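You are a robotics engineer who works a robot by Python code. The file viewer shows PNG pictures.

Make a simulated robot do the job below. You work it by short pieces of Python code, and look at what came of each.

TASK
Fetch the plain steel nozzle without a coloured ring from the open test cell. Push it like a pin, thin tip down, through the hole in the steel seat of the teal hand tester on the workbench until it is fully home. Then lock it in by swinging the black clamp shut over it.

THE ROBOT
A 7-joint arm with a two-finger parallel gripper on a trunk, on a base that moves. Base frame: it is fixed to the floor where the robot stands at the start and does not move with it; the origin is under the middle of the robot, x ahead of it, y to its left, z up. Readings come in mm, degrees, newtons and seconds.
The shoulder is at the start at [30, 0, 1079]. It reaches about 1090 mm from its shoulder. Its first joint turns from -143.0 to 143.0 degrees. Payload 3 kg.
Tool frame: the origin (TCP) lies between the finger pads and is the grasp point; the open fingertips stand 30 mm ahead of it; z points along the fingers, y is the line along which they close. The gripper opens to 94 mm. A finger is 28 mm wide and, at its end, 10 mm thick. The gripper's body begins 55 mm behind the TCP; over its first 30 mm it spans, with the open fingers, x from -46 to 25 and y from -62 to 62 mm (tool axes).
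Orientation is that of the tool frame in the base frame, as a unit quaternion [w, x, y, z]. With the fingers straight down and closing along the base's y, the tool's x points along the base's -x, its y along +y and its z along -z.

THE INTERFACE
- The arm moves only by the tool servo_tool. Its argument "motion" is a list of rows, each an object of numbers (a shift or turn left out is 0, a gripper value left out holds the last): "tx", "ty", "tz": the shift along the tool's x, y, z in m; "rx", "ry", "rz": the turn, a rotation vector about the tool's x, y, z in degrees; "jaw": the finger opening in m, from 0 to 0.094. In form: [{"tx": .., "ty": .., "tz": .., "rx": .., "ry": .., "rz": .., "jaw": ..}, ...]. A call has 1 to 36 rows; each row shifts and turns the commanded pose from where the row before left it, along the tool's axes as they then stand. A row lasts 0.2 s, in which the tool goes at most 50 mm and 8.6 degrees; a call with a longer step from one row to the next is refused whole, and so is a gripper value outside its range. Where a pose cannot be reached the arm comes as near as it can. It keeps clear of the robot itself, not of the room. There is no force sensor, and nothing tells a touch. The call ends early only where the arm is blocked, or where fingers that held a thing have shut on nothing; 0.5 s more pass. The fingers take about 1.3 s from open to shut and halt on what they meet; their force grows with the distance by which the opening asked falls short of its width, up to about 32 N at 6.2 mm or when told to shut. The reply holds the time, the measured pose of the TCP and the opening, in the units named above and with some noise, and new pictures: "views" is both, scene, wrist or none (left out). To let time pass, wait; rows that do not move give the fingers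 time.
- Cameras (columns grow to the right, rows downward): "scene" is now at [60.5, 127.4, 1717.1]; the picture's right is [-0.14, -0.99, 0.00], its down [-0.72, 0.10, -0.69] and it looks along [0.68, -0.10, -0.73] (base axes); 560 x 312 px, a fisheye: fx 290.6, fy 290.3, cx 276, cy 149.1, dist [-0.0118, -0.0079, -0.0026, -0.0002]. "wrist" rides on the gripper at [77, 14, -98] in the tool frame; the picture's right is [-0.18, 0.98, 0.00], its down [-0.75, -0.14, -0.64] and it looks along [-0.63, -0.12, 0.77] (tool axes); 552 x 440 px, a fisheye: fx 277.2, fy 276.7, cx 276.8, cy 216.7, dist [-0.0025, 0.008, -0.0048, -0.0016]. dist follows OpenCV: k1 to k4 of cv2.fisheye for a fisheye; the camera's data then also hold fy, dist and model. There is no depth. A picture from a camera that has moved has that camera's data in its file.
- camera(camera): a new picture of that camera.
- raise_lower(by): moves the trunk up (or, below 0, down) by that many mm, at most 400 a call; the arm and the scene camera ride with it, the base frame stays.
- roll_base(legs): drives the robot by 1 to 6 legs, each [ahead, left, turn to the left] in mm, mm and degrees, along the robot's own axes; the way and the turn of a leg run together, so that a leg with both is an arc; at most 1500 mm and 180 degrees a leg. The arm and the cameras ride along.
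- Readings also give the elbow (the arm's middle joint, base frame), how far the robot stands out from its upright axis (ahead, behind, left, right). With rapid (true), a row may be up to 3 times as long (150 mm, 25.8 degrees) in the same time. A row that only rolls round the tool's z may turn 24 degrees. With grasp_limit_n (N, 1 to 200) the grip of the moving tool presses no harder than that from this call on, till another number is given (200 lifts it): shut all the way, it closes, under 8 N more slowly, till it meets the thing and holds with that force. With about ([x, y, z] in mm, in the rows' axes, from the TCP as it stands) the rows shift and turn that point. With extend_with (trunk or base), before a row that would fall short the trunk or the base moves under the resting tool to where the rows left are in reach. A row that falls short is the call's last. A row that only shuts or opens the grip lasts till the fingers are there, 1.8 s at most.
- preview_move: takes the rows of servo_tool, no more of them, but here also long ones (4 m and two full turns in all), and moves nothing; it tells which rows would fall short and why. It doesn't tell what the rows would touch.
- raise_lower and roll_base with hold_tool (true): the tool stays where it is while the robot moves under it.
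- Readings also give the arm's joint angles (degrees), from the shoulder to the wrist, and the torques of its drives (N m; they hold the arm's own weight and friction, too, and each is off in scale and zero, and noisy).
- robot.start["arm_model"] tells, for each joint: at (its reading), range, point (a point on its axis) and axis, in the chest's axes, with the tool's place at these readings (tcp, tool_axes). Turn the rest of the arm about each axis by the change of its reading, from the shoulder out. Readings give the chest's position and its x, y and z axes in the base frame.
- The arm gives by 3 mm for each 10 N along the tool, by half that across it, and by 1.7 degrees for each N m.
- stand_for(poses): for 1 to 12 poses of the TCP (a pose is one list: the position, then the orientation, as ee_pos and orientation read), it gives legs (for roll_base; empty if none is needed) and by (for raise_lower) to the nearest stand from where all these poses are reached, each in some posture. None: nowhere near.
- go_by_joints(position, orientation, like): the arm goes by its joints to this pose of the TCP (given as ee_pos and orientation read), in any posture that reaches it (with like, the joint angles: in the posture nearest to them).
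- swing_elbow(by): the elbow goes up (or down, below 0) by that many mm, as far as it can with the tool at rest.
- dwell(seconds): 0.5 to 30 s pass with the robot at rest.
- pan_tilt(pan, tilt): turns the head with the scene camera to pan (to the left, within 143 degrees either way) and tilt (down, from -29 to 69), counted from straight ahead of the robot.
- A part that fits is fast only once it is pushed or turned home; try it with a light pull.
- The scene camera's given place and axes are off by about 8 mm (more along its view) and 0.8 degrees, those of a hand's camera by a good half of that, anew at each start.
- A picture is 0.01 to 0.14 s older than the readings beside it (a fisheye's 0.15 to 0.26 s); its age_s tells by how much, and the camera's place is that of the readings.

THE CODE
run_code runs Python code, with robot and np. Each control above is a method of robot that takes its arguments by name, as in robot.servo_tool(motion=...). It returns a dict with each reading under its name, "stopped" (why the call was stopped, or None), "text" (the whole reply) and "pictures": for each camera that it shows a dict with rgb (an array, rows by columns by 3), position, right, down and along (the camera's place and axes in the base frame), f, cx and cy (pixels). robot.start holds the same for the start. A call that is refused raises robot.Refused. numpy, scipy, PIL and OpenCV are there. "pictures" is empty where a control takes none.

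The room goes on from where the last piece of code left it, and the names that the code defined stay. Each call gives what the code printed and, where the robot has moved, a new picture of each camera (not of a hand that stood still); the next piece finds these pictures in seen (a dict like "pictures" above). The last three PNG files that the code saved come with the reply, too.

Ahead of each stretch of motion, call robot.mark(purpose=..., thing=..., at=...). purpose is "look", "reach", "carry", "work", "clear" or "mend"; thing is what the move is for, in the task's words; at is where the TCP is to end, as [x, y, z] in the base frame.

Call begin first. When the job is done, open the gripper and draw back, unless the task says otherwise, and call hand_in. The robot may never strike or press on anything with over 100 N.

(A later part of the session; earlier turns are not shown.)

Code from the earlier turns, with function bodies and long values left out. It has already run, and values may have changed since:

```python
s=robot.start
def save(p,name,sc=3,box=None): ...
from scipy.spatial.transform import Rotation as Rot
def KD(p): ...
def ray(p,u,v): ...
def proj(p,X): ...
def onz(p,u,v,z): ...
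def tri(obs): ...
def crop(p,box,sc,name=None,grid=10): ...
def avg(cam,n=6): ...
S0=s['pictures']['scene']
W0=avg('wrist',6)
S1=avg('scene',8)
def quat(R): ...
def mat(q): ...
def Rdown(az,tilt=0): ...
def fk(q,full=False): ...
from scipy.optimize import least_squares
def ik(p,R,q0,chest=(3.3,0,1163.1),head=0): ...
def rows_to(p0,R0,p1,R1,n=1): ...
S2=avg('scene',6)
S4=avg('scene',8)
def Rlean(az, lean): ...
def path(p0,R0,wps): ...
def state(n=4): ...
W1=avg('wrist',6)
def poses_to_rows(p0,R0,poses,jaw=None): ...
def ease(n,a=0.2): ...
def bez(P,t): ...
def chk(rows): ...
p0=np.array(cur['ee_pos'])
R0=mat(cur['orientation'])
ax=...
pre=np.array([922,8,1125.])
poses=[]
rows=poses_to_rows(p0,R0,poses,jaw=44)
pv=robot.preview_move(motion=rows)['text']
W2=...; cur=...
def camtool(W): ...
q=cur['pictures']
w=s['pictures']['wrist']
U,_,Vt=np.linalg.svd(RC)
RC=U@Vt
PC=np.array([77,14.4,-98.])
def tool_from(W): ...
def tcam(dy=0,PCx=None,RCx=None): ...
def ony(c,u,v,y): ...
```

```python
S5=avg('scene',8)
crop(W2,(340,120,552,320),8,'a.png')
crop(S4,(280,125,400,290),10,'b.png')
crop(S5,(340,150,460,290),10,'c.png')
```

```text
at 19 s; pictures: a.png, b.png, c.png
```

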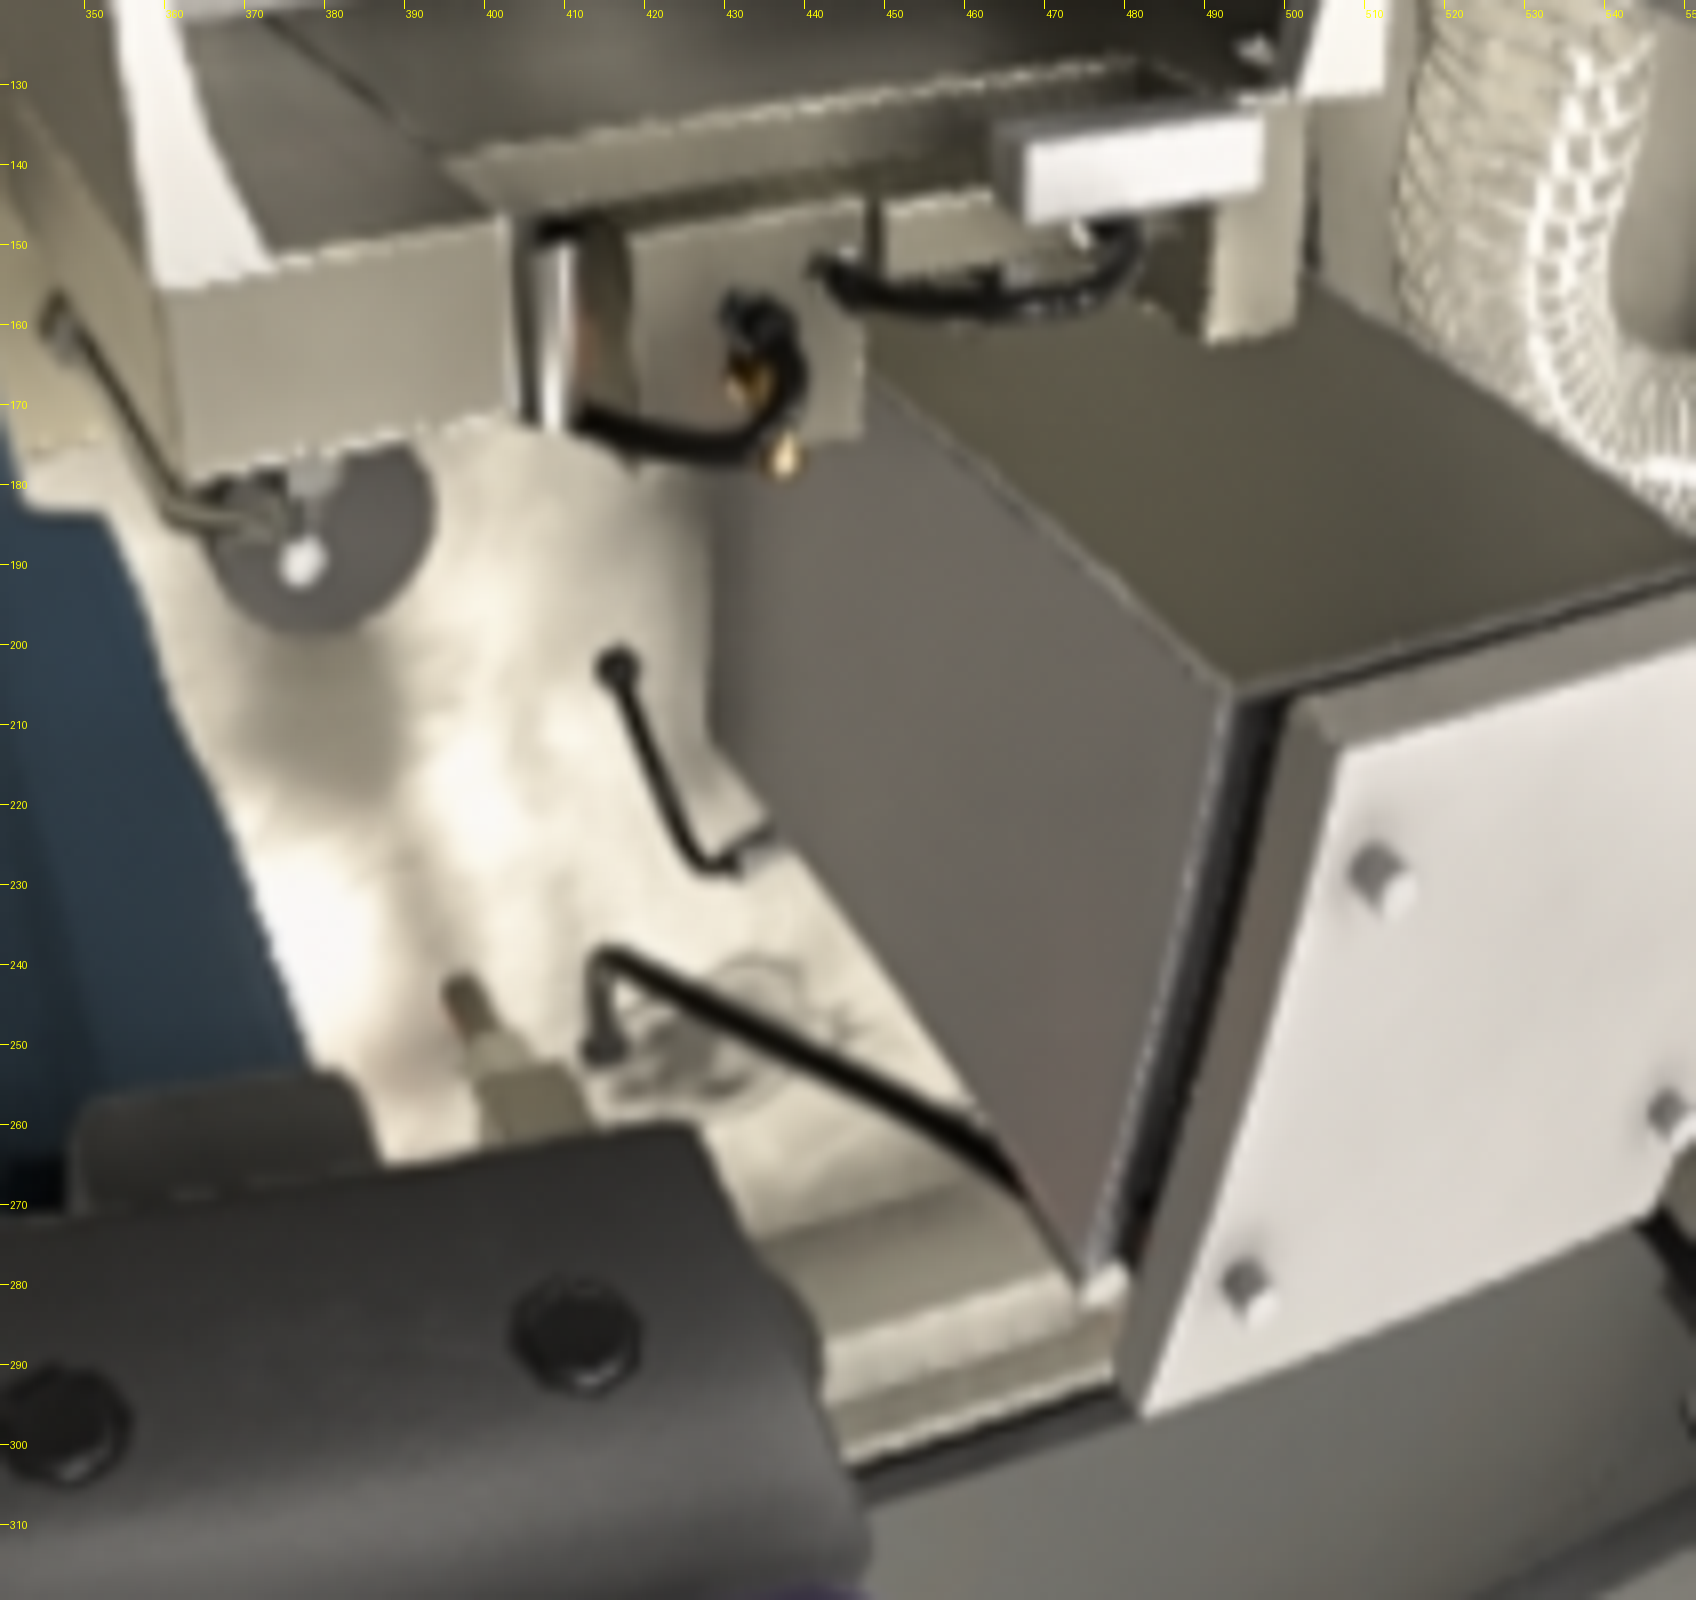

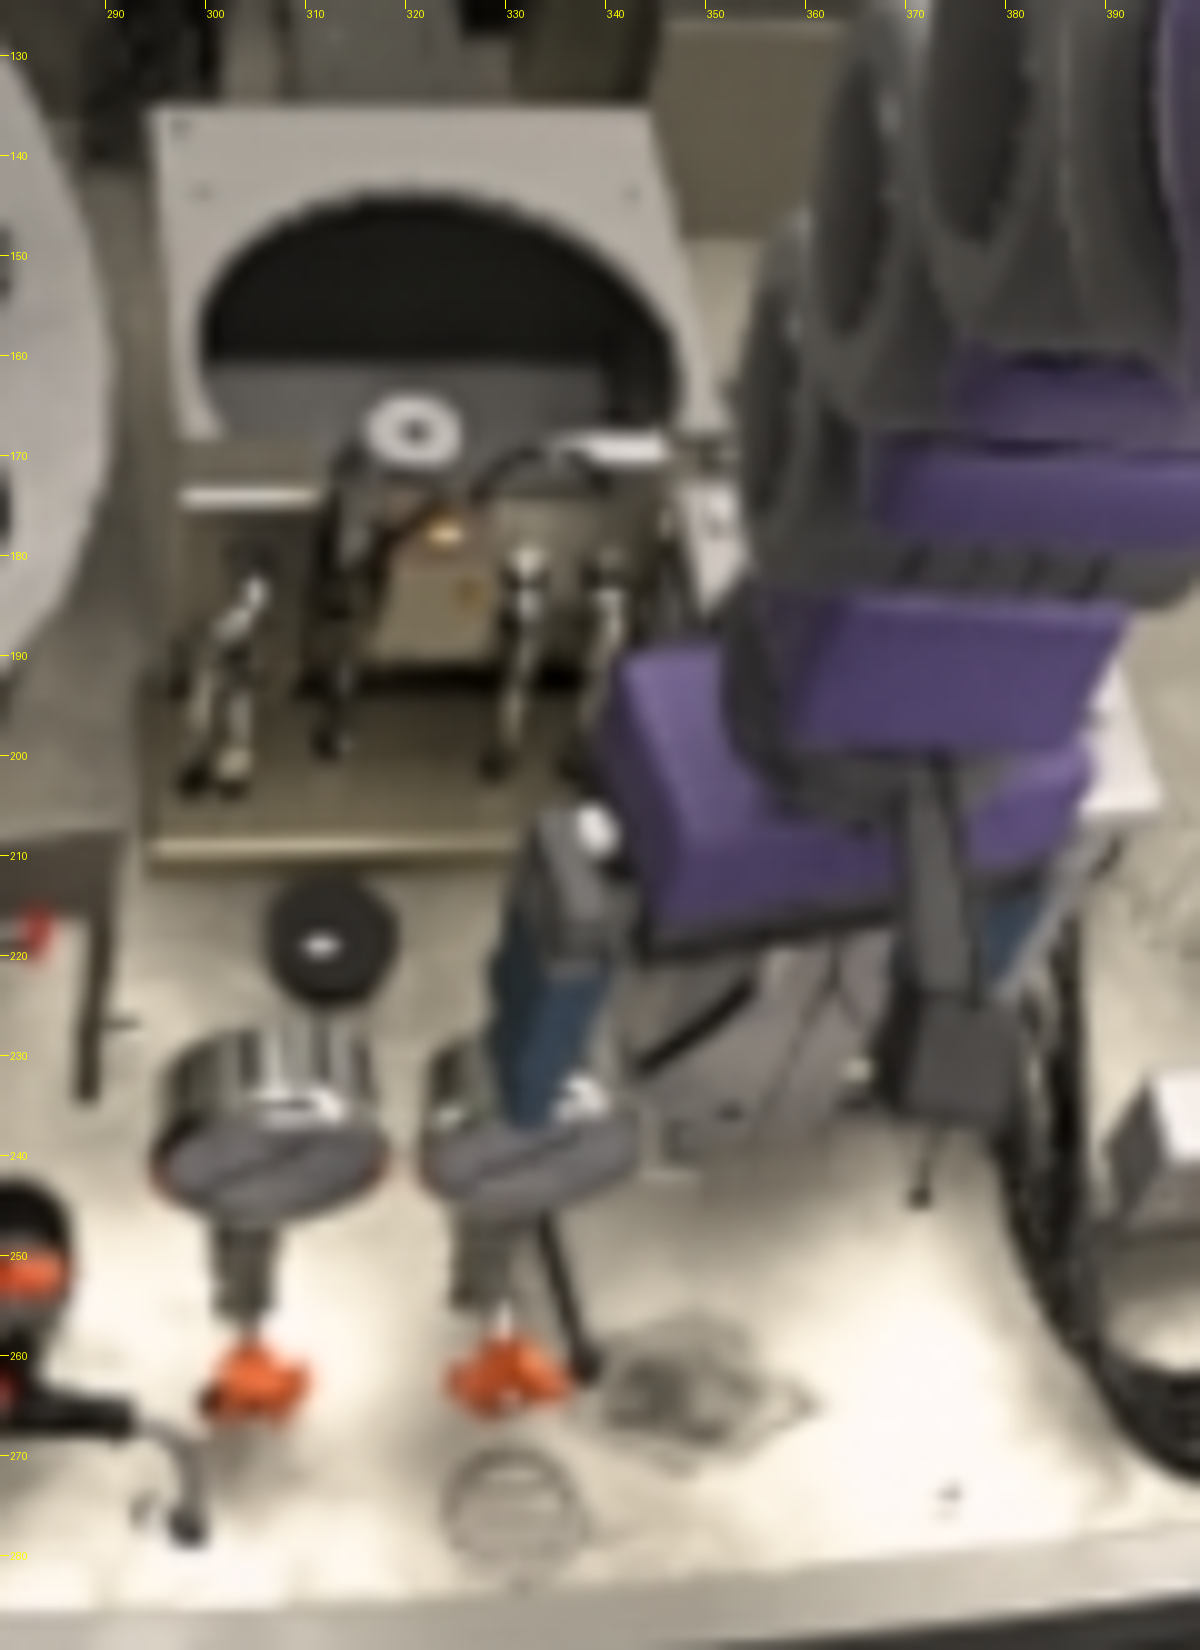

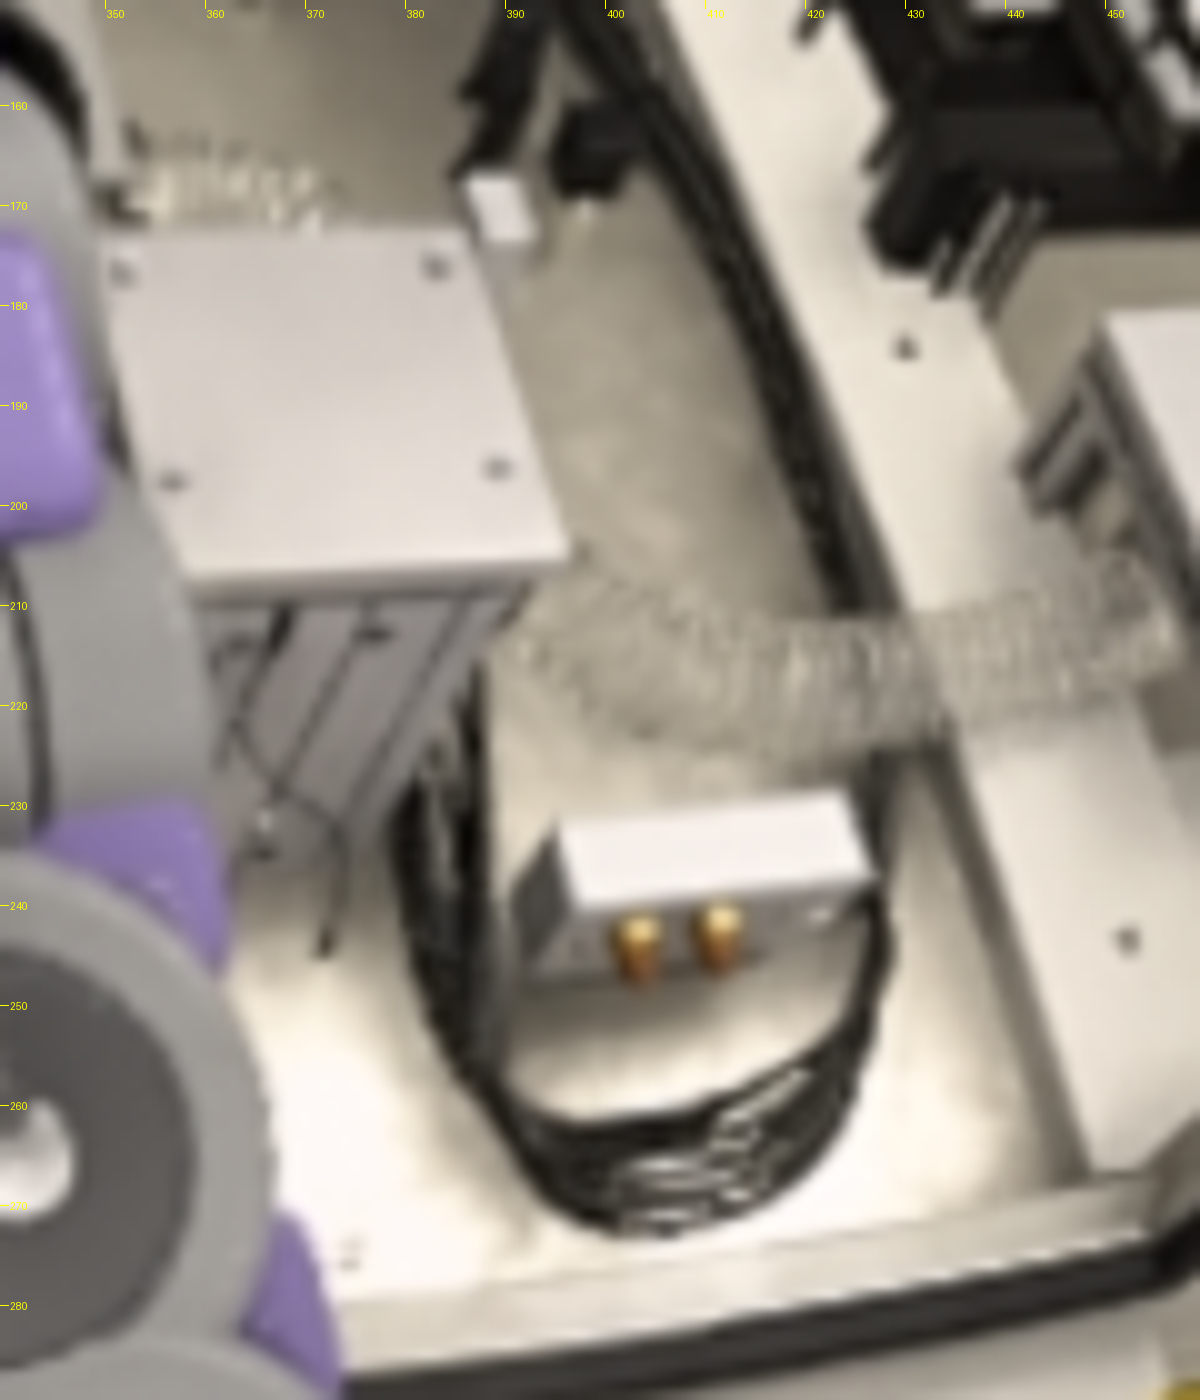

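```python
crop(W0,(160,50,370,180),8,'a.png')
crop(W2,(320,0,552,150),7,'b.png')
```

```text
at 19 s; pictures: a.png, b.png
```

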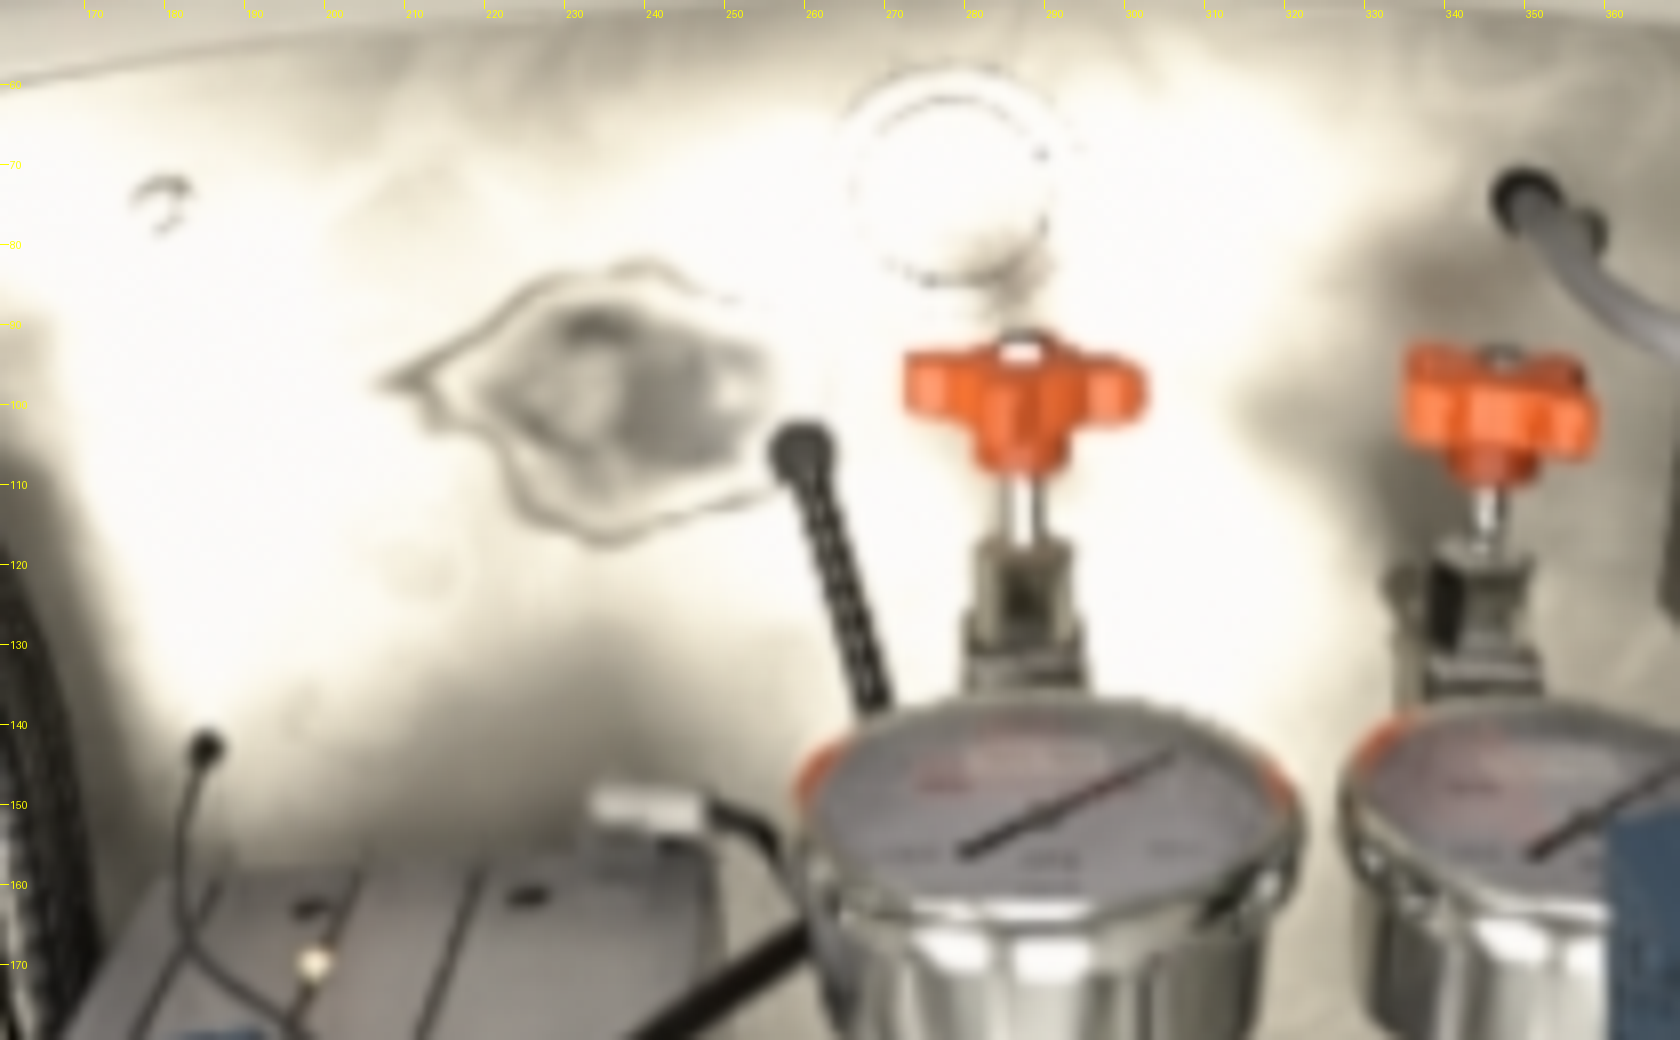

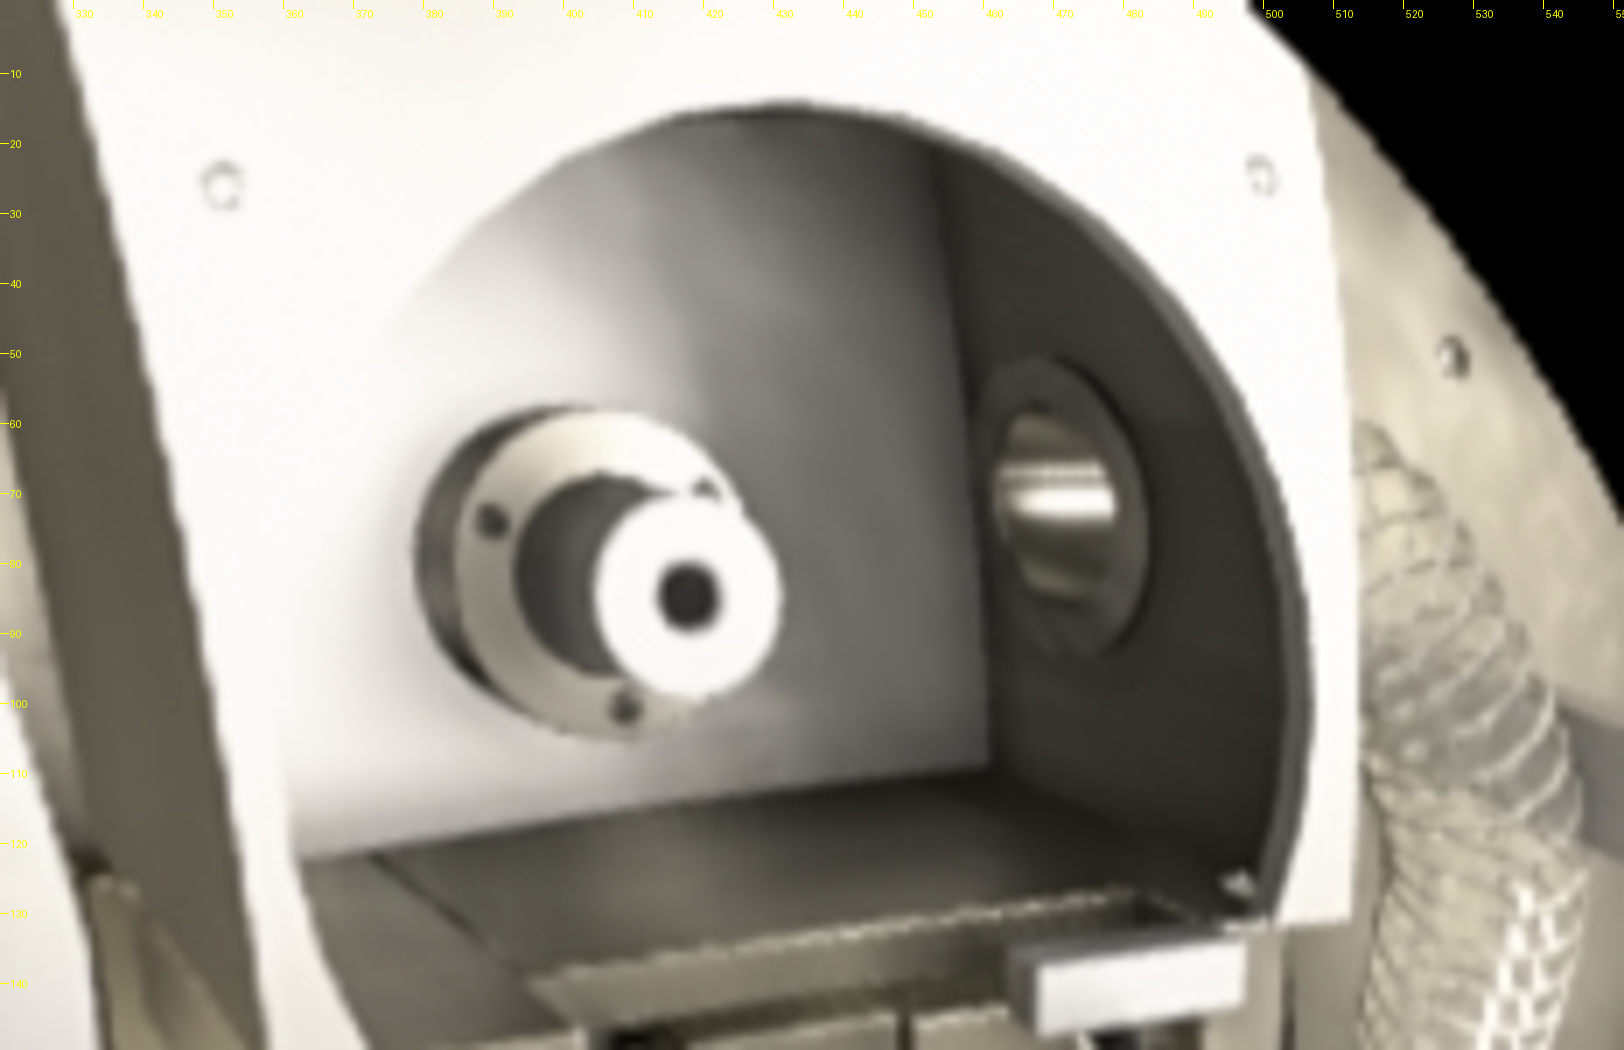

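```python
def adj(p,m,fs=1.0):
    A=np.stack([p['right'],p['down'],p['along']],1);U,_,Vt=np.linalg.svd(A);A=U@Vt
    q=dict(p);q['position']=p['position']+A@m[:3];B=A@Rot.from_rotvec(np.radians(m[3:6])).as_matrix()
    q['right'],q['down'],q['along']=B.T; q['f']=p['f']*fs;q['fy']=p['fy']*fs; return q
pics=dict(W0=W0,W2=W2,S0=S0,S1=S1,S2=S2,S4=S4,S5=S5)
F={'hose':dict(W0=(259.8,106),W2=(414.8,250.3),S4=(338,261),S0=(327.7,200.7),S2=(355.5,103.3)),
'stain':dict(W0=(209,97.3),W2=(446,247.5),S4=(360.5,265)),
'knob':dict(W0=(308,197),W2=(377.3,189.7),S4=(311.4,219)),
'pin':dict(W0=(229.8,262),W2=(495.3,280),S5=(356.7,197.6)),
'corner':dict(W0=(234.3,238.7),W2=(482.2,296.8)),
'corner2':dict(W0=(127.5,238.5),S5=(396.3,205),S4=(395.5,205)),
'pin2':dict(W2=(511.5,228.5),S5=(351.6,177)),
'pin3':dict(W2=(548,258.5),S5=(389.2,196.3)),
'disc':dict(W2=(417.9,84.8),S4=(321,167.5),S0=(314.1,120.2)),
'screw':dict(W2=(351.4,26.2),S4=(299.5,143.6)),
'screw2':dict(W2=(499.7,24.6),S4=(342.6,143.8)),
'wire':dict(W0=(185.2,143),S4=(371.4,244.2),S5=(372,244.2)),
'led':dict(W0=(198.7,170),S0=(353,176),S4=(365.2,231.4),S5=(366,231.6)),
'gromm':dict(W0=(350.2,74.7),S4=(298.2,277.5),S0=(290.6,212.8),S2=(317.7,109.3)),
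'blk':dict(W0=(129.8,150.2),S5=(397.3,240.3)),
'blk2':dict(W0=(74.6,158.4),S5=(426.8,237)),
'scr3':dict(W0=(36.8,146),S5=(452.3,243.4)),
'scr4':dict(W0=(88.5,249.6),S5=(430,184.2)),
'T':dict(W0=(479,321),S4=(264.5,175.2),S0=(261.5,113)),
'body':dict(W2=(275.6,108),S4=(278.4,151),S1=(310.3,163.6),S0=(276.1,103.5)),
'tip':dict(W2=(284.7,156.8),S4=(277.8,159.3)),
}
FING=[(47,191.5,179),(-47,360.5,152.5),(22.1,232.5,170.3),(-22.1,316,157.3)]
def BA(pics,F,prior_w=None,sig_pose=(0.7,0.08),extra=None,verbose=True):
    names=list(F);pn=list(pics)
    X0=np.array([tri([(pics[k],*uv) for k,uv in F[n].items()])[0] for n in names])
    def unpack(x):
        mw,ms=x[:6],x[6:12];fw,fs,cx=x[12:15];pp=x[15:15+6*len(pn)].reshape(-1,6);X=x[15+6*len(pn):].reshape(-1,3)
        cams={k:adj(pics[k],(mw if k[0]=='W' else ms)+pp[i],1+(fw if k[0]=='W' else fs)) for i,k in enumerate(pn)}
        return mw,ms,fw,fs,cx,pp,X,cams
    def f(x):
        mw,ms,fw,fs,cx,pp,X,cams=unpack(x);r=[]
        for i,n in enumerate(names):
            for k,uv in F[n].items(): r+=list((proj(cams[k],X[i])-uv)/0.4)
        c=adj(tcam(),mw,1+fw)
        for dy,u,v in FING: r+=list((proj(c,[12.5+cx,-dy,29.5])-[u,v])/0.8)
        r+=list(mw[:3]/3.5)+list(mw[3:]/0.35)+list(ms[:3]/8)+list(ms[3:]/0.7)+[fw/0.004,fs/0.004,cx/2]
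        r+=list((pp[:,:3]/sig_pose[0]).ravel())+list((pp[:,3:]/sig_pose[1]).ravel())
        return np.array(r)
    sol=least_squares(f,np.r_[np.zeros(15+6*len(pn)),X0.ravel()],x_scale='jac',loss='soft_l1',f_scale=2)
    mw,ms,fw,fs,cx,pp,X,cams=unpack(sol.x)
    sd=np.sqrt(np.diag(np.linalg.inv(sol.jac.T@sol.jac)));sX=sd[15+6*len(pn):].reshape(-1,3)
    if verbose:
        print('mw',mw,sd[:6],'ms',ms,sd[6:12],'f',round(fw,4),round(fs,4),'cx',cx,'cost',sol.cost,len(sol.fun)-len(sol.x))
        for i,k in enumerate(pn): print(k,pp[i])
        for i,n in enumerate(names): print(n,X[i],sX[i],{k:(proj(cams[k],X[i])-uv).round(1).tolist() for k,uv in F[n].items()})
    return dict(mw=mw,ms=ms,fw=fw,fs=fs,X=dict(zip(names,X)),cams=cams,cx=cx)
B=BA(pics,F)
```

```text
mw [-1.83 -2.72 -3.83  0.29  0.58 -0.32] [0.54 1.23 1.34 0.2  0.14 0.17] ms [-5.8   3.09  2.95 -0.02  0.36 -0.79] [4.24 3.59 4.2  0.22 0.24 0.16] f -0.0026 0.0 cx -0.03238238588906904 cost 11.309020550011184 61
W0 [-0.    0.02 -0.18  0.    0.01 -0.  ]
W2 [ 0.04 -0.11  0.    0.01  0.02 -0.01]
S0 [ 0.04  0.25 -0.03 -0.05  0.01  0.01]
S1 [ 0.13  0.02 -0.02 -0.01  0.04 -0.  ]
S2 [-0.19 -0.19  0.01  0.04 -0.04 -0.01]
S4 [ 0.   -0.    0.08  0.    0.   -0.03]
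S5 [-0.03 -0.05 -0.01  0.01 -0.    0.03]
hose [ 590.64 -138.71  847.74] [1.08 1.04 2.77] {'W0': [0.0, 0.1], 'W2': [0.1, 0.0], 'S4': [0.0, 0.1], 'S0': [-0.2, 0.2], 'S2': [-0.0, -0.0]}
stain [ 561.16 -211.23  843.67] [1.27 1.42 3.09] {'W0': [0.1, -0.1], 'W2': [0.0, -0.0], 'S4': [0.2, -0.2]}
knob [759.68 -87.26 862.09] [0.95 0.87 2.55] {'W0': [0.2, -0.1], 'W2': [0.1, -0.0], 'S4': [0.1, -0.1]}
pin [ 694.17 -184.97 1052.35] [1.18 0.94 1.59] {'W0': [0.0, -0.0], 'W2': [-0.0, -0.0], 'S5': [0.1, -0.0]}
corner [ 663.33 -171.14 1048.67] [1.19 0.9  1.65] {'W0': [0.1, -0.1], 'W2': [0.2, -0.0]}
corner2 [ 649.61 -303.56 1041.64] [3.12 3.65 4.17] {'W0': [-0.1, -0.1], 'S5': [-0.2, 0.0], 'S4': [-0.0, -0.2]}
pin2 [ 772.85 -196.87 1052.41] [1.37 1.37 1.77] {'W2': [-0.1, 0.0], 'S5': [0.3, -0.2]}
pin3 [ 678.46 -288.4  1052.62] [1.56 1.63 1.94] {'W2': [-0.1, 0.0], 'S5': [0.2, -0.2]}
disc [ 918.06 -153.03  944.02] [1.12 1.34 2.62] {'W2': [-0.0, 0.0], 'S4': [0.0, 0.1], 'S0': [0.1, -0.2]}
screw [996.39 -85.53 999.71] [1.35 1.27 3.27] {'W2': [0.0, -0.0], 'S4': [-0.1, 0.0]}
screw2 [ 972.17 -245.21  999.78] [1.31 2.21 2.48] {'W2': [0.0, -0.0], 'S4': [-0.0, 0.0]}
wire [ 621.65 -267.15  857.2 ] [ 8.76 10.14 22.59] {'W0': [-0.1, -0.0], 'S4': [-0.0, -0.1], 'S5': [-0.1, 0.0]}
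led [ 661.75 -250.32  883.09] [5.12 4.28 9.66] {'W0': [-0.2, 0.1], 'S0': [-0.1, -0.0], 'S4': [0.0, 0.1], 'S5': [-0.3, 0.1]}
gromm [560.81   0.3  847.17] [1.44 1.   3.1 ] {'W0': [-0.0, -0.1], 'S4': [-0.1, -0.2], 'S0': [0.2, 0.2], 'S2': [-0.2, -0.2]}
blk [ 591.45 -335.4   908.32] [ 4.6   8.68 12.82] {'W0': [-0.0, 0.0], 'S5': [-0.0, 0.1]}
blk2 [ 575.71 -453.97  903.82] [2.81 6.95 7.49] {'W0': [0.0, -0.0], 'S5': [0.0, -0.1]}
scr3 [ 530.64 -570.92  872.58] [2.62 7.72 7.3 ] {'W0': [-0.0, 0.1], 'S5': [-0.0, 0.1]}
scr4 [ 814.65 -621.98  864.48] [ 7.15 10.29  9.25] {'W0': [0.1, 0.1], 'S5': [0.1, 0.1]}
T [ 735.27   75.95 1152.47] [2.01 1.26 1.79] {'W0': [-0.0, 0.1], 'S4': [-0.2, 0.2], 'S0': [0.0, 0.2]}
body [ 954.17   -1.01 1014.89] [1.16 0.81 2.44] {'W2': [-0.1, 0.0], 'S4': [0.0, 0.2], 'S1': [0.2, 0.0], 'S0': [0.1, -0.2]}
tip [ 913.49    7.99 1017.66] [1.12 0.79 2.39] {'W2': [-0.0, 0.0], 'S4': [0.1, 0.0]}
at 19 s; pictures: none, as the robot has not moved
```

```python
MW,MS,FW=B['mw'],B['ms'],1+B['fw']
cw=lambda W: adj(W,MW,FW)
cs=lambda S: adj(S,MS)
TC=cw(tcam());print(TC['position'])
for uv in[(191.5,179),(205.5,214),(200,236),(201,241),(190,287),(181,205),(185,209),(160,287)]: print(uv,ony(TC,*uv,-47))
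c=cw(W2);z=1016
pts={k:onz(c,*uv,z) for k,uv in dict(tl=(262.5,94.8),tr=(283.2,91.2),bl=(267.6,121),br=(288.3,117.5),sl=(269,125),sr=(288,121.8),pl=(278.7,153.5),pr=(289.5,152),tip=(284.7,156.8)).items()}
print(pts)
top=(pts['tl']+pts['tr'])/2;sh=(pts['sl']+pts['sr'])/2;pe=(pts['pl']+pts['pr'])/2
N=np.linalg.norm
print('D',N(pts['tl']-pts['tr']),N(pts['bl']-pts['br']),'d',N(pts['pl']-pts['pr']),'body',N(top-sh),'L',N(top-pts['tip']))
azn=np.degrees(np.arctan2(*(top-pe)[[1,0]]));print(top,azn)
cur=robot.dwell(seconds=0.5);print(cur['text'])
Wx=avg('wrist',4);print(tool_from(Wx)[0])
pc,Rc=tool_from(Wx)
def grasp_pose(top,az,lean,cover=13.5,depth=5.8):
    R=Rlean(az,lean);a=np.array([np.cos(np.radians(az)),np.sin(np.radians(az)),0])
    low=top-a*(cover-0.8)-np.array([0,0,depth])
    return low-R@np.array([-13,0,30]),R
for lean in(4,5,6,7,8,9,10):
    g,R=grasp_pose(top,azn,lean)
    print(lean,g,robot.preview_move(motion=path(pc,Rc,[(g-R[:,2]*25,R,4),(g,R,2)]))['text'][:170])
```

```text
[ 81.8   13.44 -99.19]
(191.5, 179) [ 12.06 -47.    29.59]
(205.5, 214) [-13.37 -47.    29.07]
(200, 236) [-14.4  -47.    10.64]
(201, 241) [-16.89 -47.     9.11]
(190, 287) [-17.69 -47.   -22.49]
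(181, 205) [ 11.31 -47.     6.38]
(185, 209) [  7.11 -47.     8.4 ]
(160, 287) [  5.09 -47.   -39.26]
{'tl': array([ 968.21,    4.12, 1016.  ]), 'tr': array([ 964.54,  -11.85, 1016.  ]), 'bl': array([ 946.82,    9.12, 1016.  ]), 'br': array([ 943.1 ,   -7.29, 1016.  ]), 'sl': array([ 943.29,    9.43, 1016.  ]), 'sr': array([ 939.87,   -5.71, 1016.  ]), 'pl': array([ 917.5 ,   11.85, 1016.  ]), 'pr': array([ 915.29,    2.99, 1016.  ]), 'tip': array([ 912.83,    8.34, 1016.  ])}
D 16.383293435552467 16.825874522532953 d 9.130143733371806 body 25.446502139005702 L 54.91227415893757
[ 966.38   -3.86 1016.  ] -12.716014246149422
time_s: 19.6
ee_pos: [923.8, 8.3, 1128.7]
orientation: [0.008, 0.991, -0.115, 0.068]
opening: 44.4
joint angles: [-21.8, 23.1, 6.8, 3.5, -6.5, 29.5, -168.1]
joint torques: [0.64, -19.25, 0.14, -4.87, -0.1, -0.11, -0.11]
elbow: [660.4, 18.6, 1393.6]
trunk travel left (down, up): [-171.0, 219.0]
robot x, y, heading: [164.3, -1.0, -9.7]
stands out: [830.0, 294.0, 258.0, 263.0]
chest position: [172.0, 1.2, 1162.5]
chest axes: [[0.9858, -0.1681, -0.0033], [0.1681, 0.9858, -0.0016], [0.0035, 0.001, 1.0]]
head pan, tilt: [0.0, 44.1]
[ 921.76    8.49 1127.55]
4 [ 964.6    -3.46 1041.03] would fall short: row 3, 4 (row 3: the arm can't take that pose from this posture; short by 15.0 mm and 1.0 degrees; no clear posture reaches the last pose from here; it 
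5 [ 964.07   -3.34 1041.22] would fall short: row 3, 4 (row 3: the arm can't take that pose from this posture; short by 9.0 mm and 0.0 degrees; no clear posture reaches the last pose from here; it d
6 [ 963.54   -3.22 1041.39] would fall short: row 4 (row 4: the arm can't take that pose from this posture; short by 19.0 mm and 0.0 degrees; no clear posture reaches the last pose from here; it doe
7 [ 963.01   -3.1  1041.56] would fall short: row 4 (row 4: the arm can't take that pose from this posture; short by 10.0 mm and 0.0 degrees; no clear posture reaches the last pose from here; it doe
8 [ 962.47   -2.98 1041.72] every row is in reach
9 [ 961.93   -2.86 1041.86] every row is in reach
10 [ 961.39   -2.74 1042.  ] every row is in reach
at 20 s; pictures: scene, wrist
```

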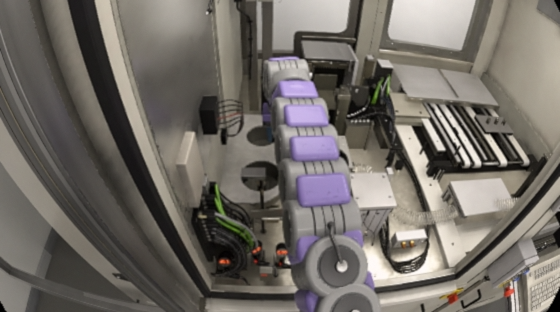

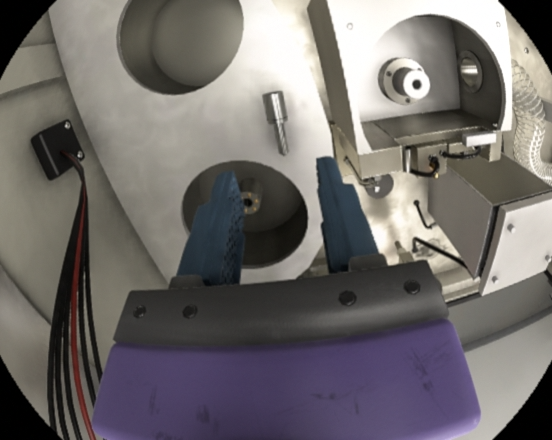

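```python
def here(n=4):
    W=avg('wrist',n);p,R=tool_from(W);return p,R,W
def line(p0,R0,p1,R1,n,ctrl=None,a=0.25):
    rv=Rot.from_matrix(R0.T@R1).as_rotvec();P=[p0]+(ctrl or [])+[p1]
    return [(bez(P,t),R0@Rot.from_rotvec(rv*t).as_matrix()) for t in ease(n,a)]
def go(poses,purpose,thing,jaw=None,start=None,force=False,**kw):
    global cur
    p,R=start if start is not None else here()[:2]
    rows=poses_to_rows(p,R,poses,jaw)
    pv=robot.preview_move(motion=rows)['text']
    if not pv.startswith('every') and not force:
        print('NOT MOVED',pv);return False
    robot.mark(purpose=purpose,thing=thing,at=[round(float(x),1) for x in poses[-1][0]])
    cur=robot.servo_tool(motion=rows,**kw);print(cur['text']);return True
g,Rg=grasp_pose(top,azn,8.5)
wp=g-Rg[:,2]*24
go(line(pc,Rc,wp,Rg,6,ctrl=[wp-Rg[:,2]*25]),'reach','plain steel nozzle',jaw=36,start=(pc,Rc))
p,R,W3=here(8);print(p,wp,np.degrees(Rot.from_matrix(Rg.T@R).as_rotvec()))
crop(W3,(200,100,360,260),9,'a.png')
crop(W3,(0,0,552,440),3,'w.png',grid=20)
```

```text
time_s: 21.9
ee_pos: [959.8, -2.3, 1065.9]
orientation: [0.006, 0.991, -0.111, 0.075]
opening: 36.2
joint angles: [-8.3, 28.1, -1.5, -1.3, -1.6, 30.7, -166.0]
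joint torques: [0.55, -20.19, 1.34, -4.2, -0.15, -0.14, -0.13]
elbow: [691.8, -3.7, 1312.1]
joints allow a turn about the tool's z of: [340.0, 0.0]
trunk travel left (down, up): [-171.0, 219.0]
robot x, y, heading: [164.4, -1.0, -9.7]
stands out: [866.0, 293.0, 258.0, 263.0]
chest position: [172.6, 0.8, 1164.2]
chest axes: [[0.9858, -0.1682, -0.0034], [0.1682, 0.9858, -0.0014], [0.0035, 0.0008, 1.0]]
head pan, tilt: [0.0, 44.1]
[ 957.82   -3.28 1063.61] [ 958.74   -2.14 1065.53] [ 0.28  0.14 -0.09]
at 22 s; pictures: scene, wrist, a.png, w.png
```

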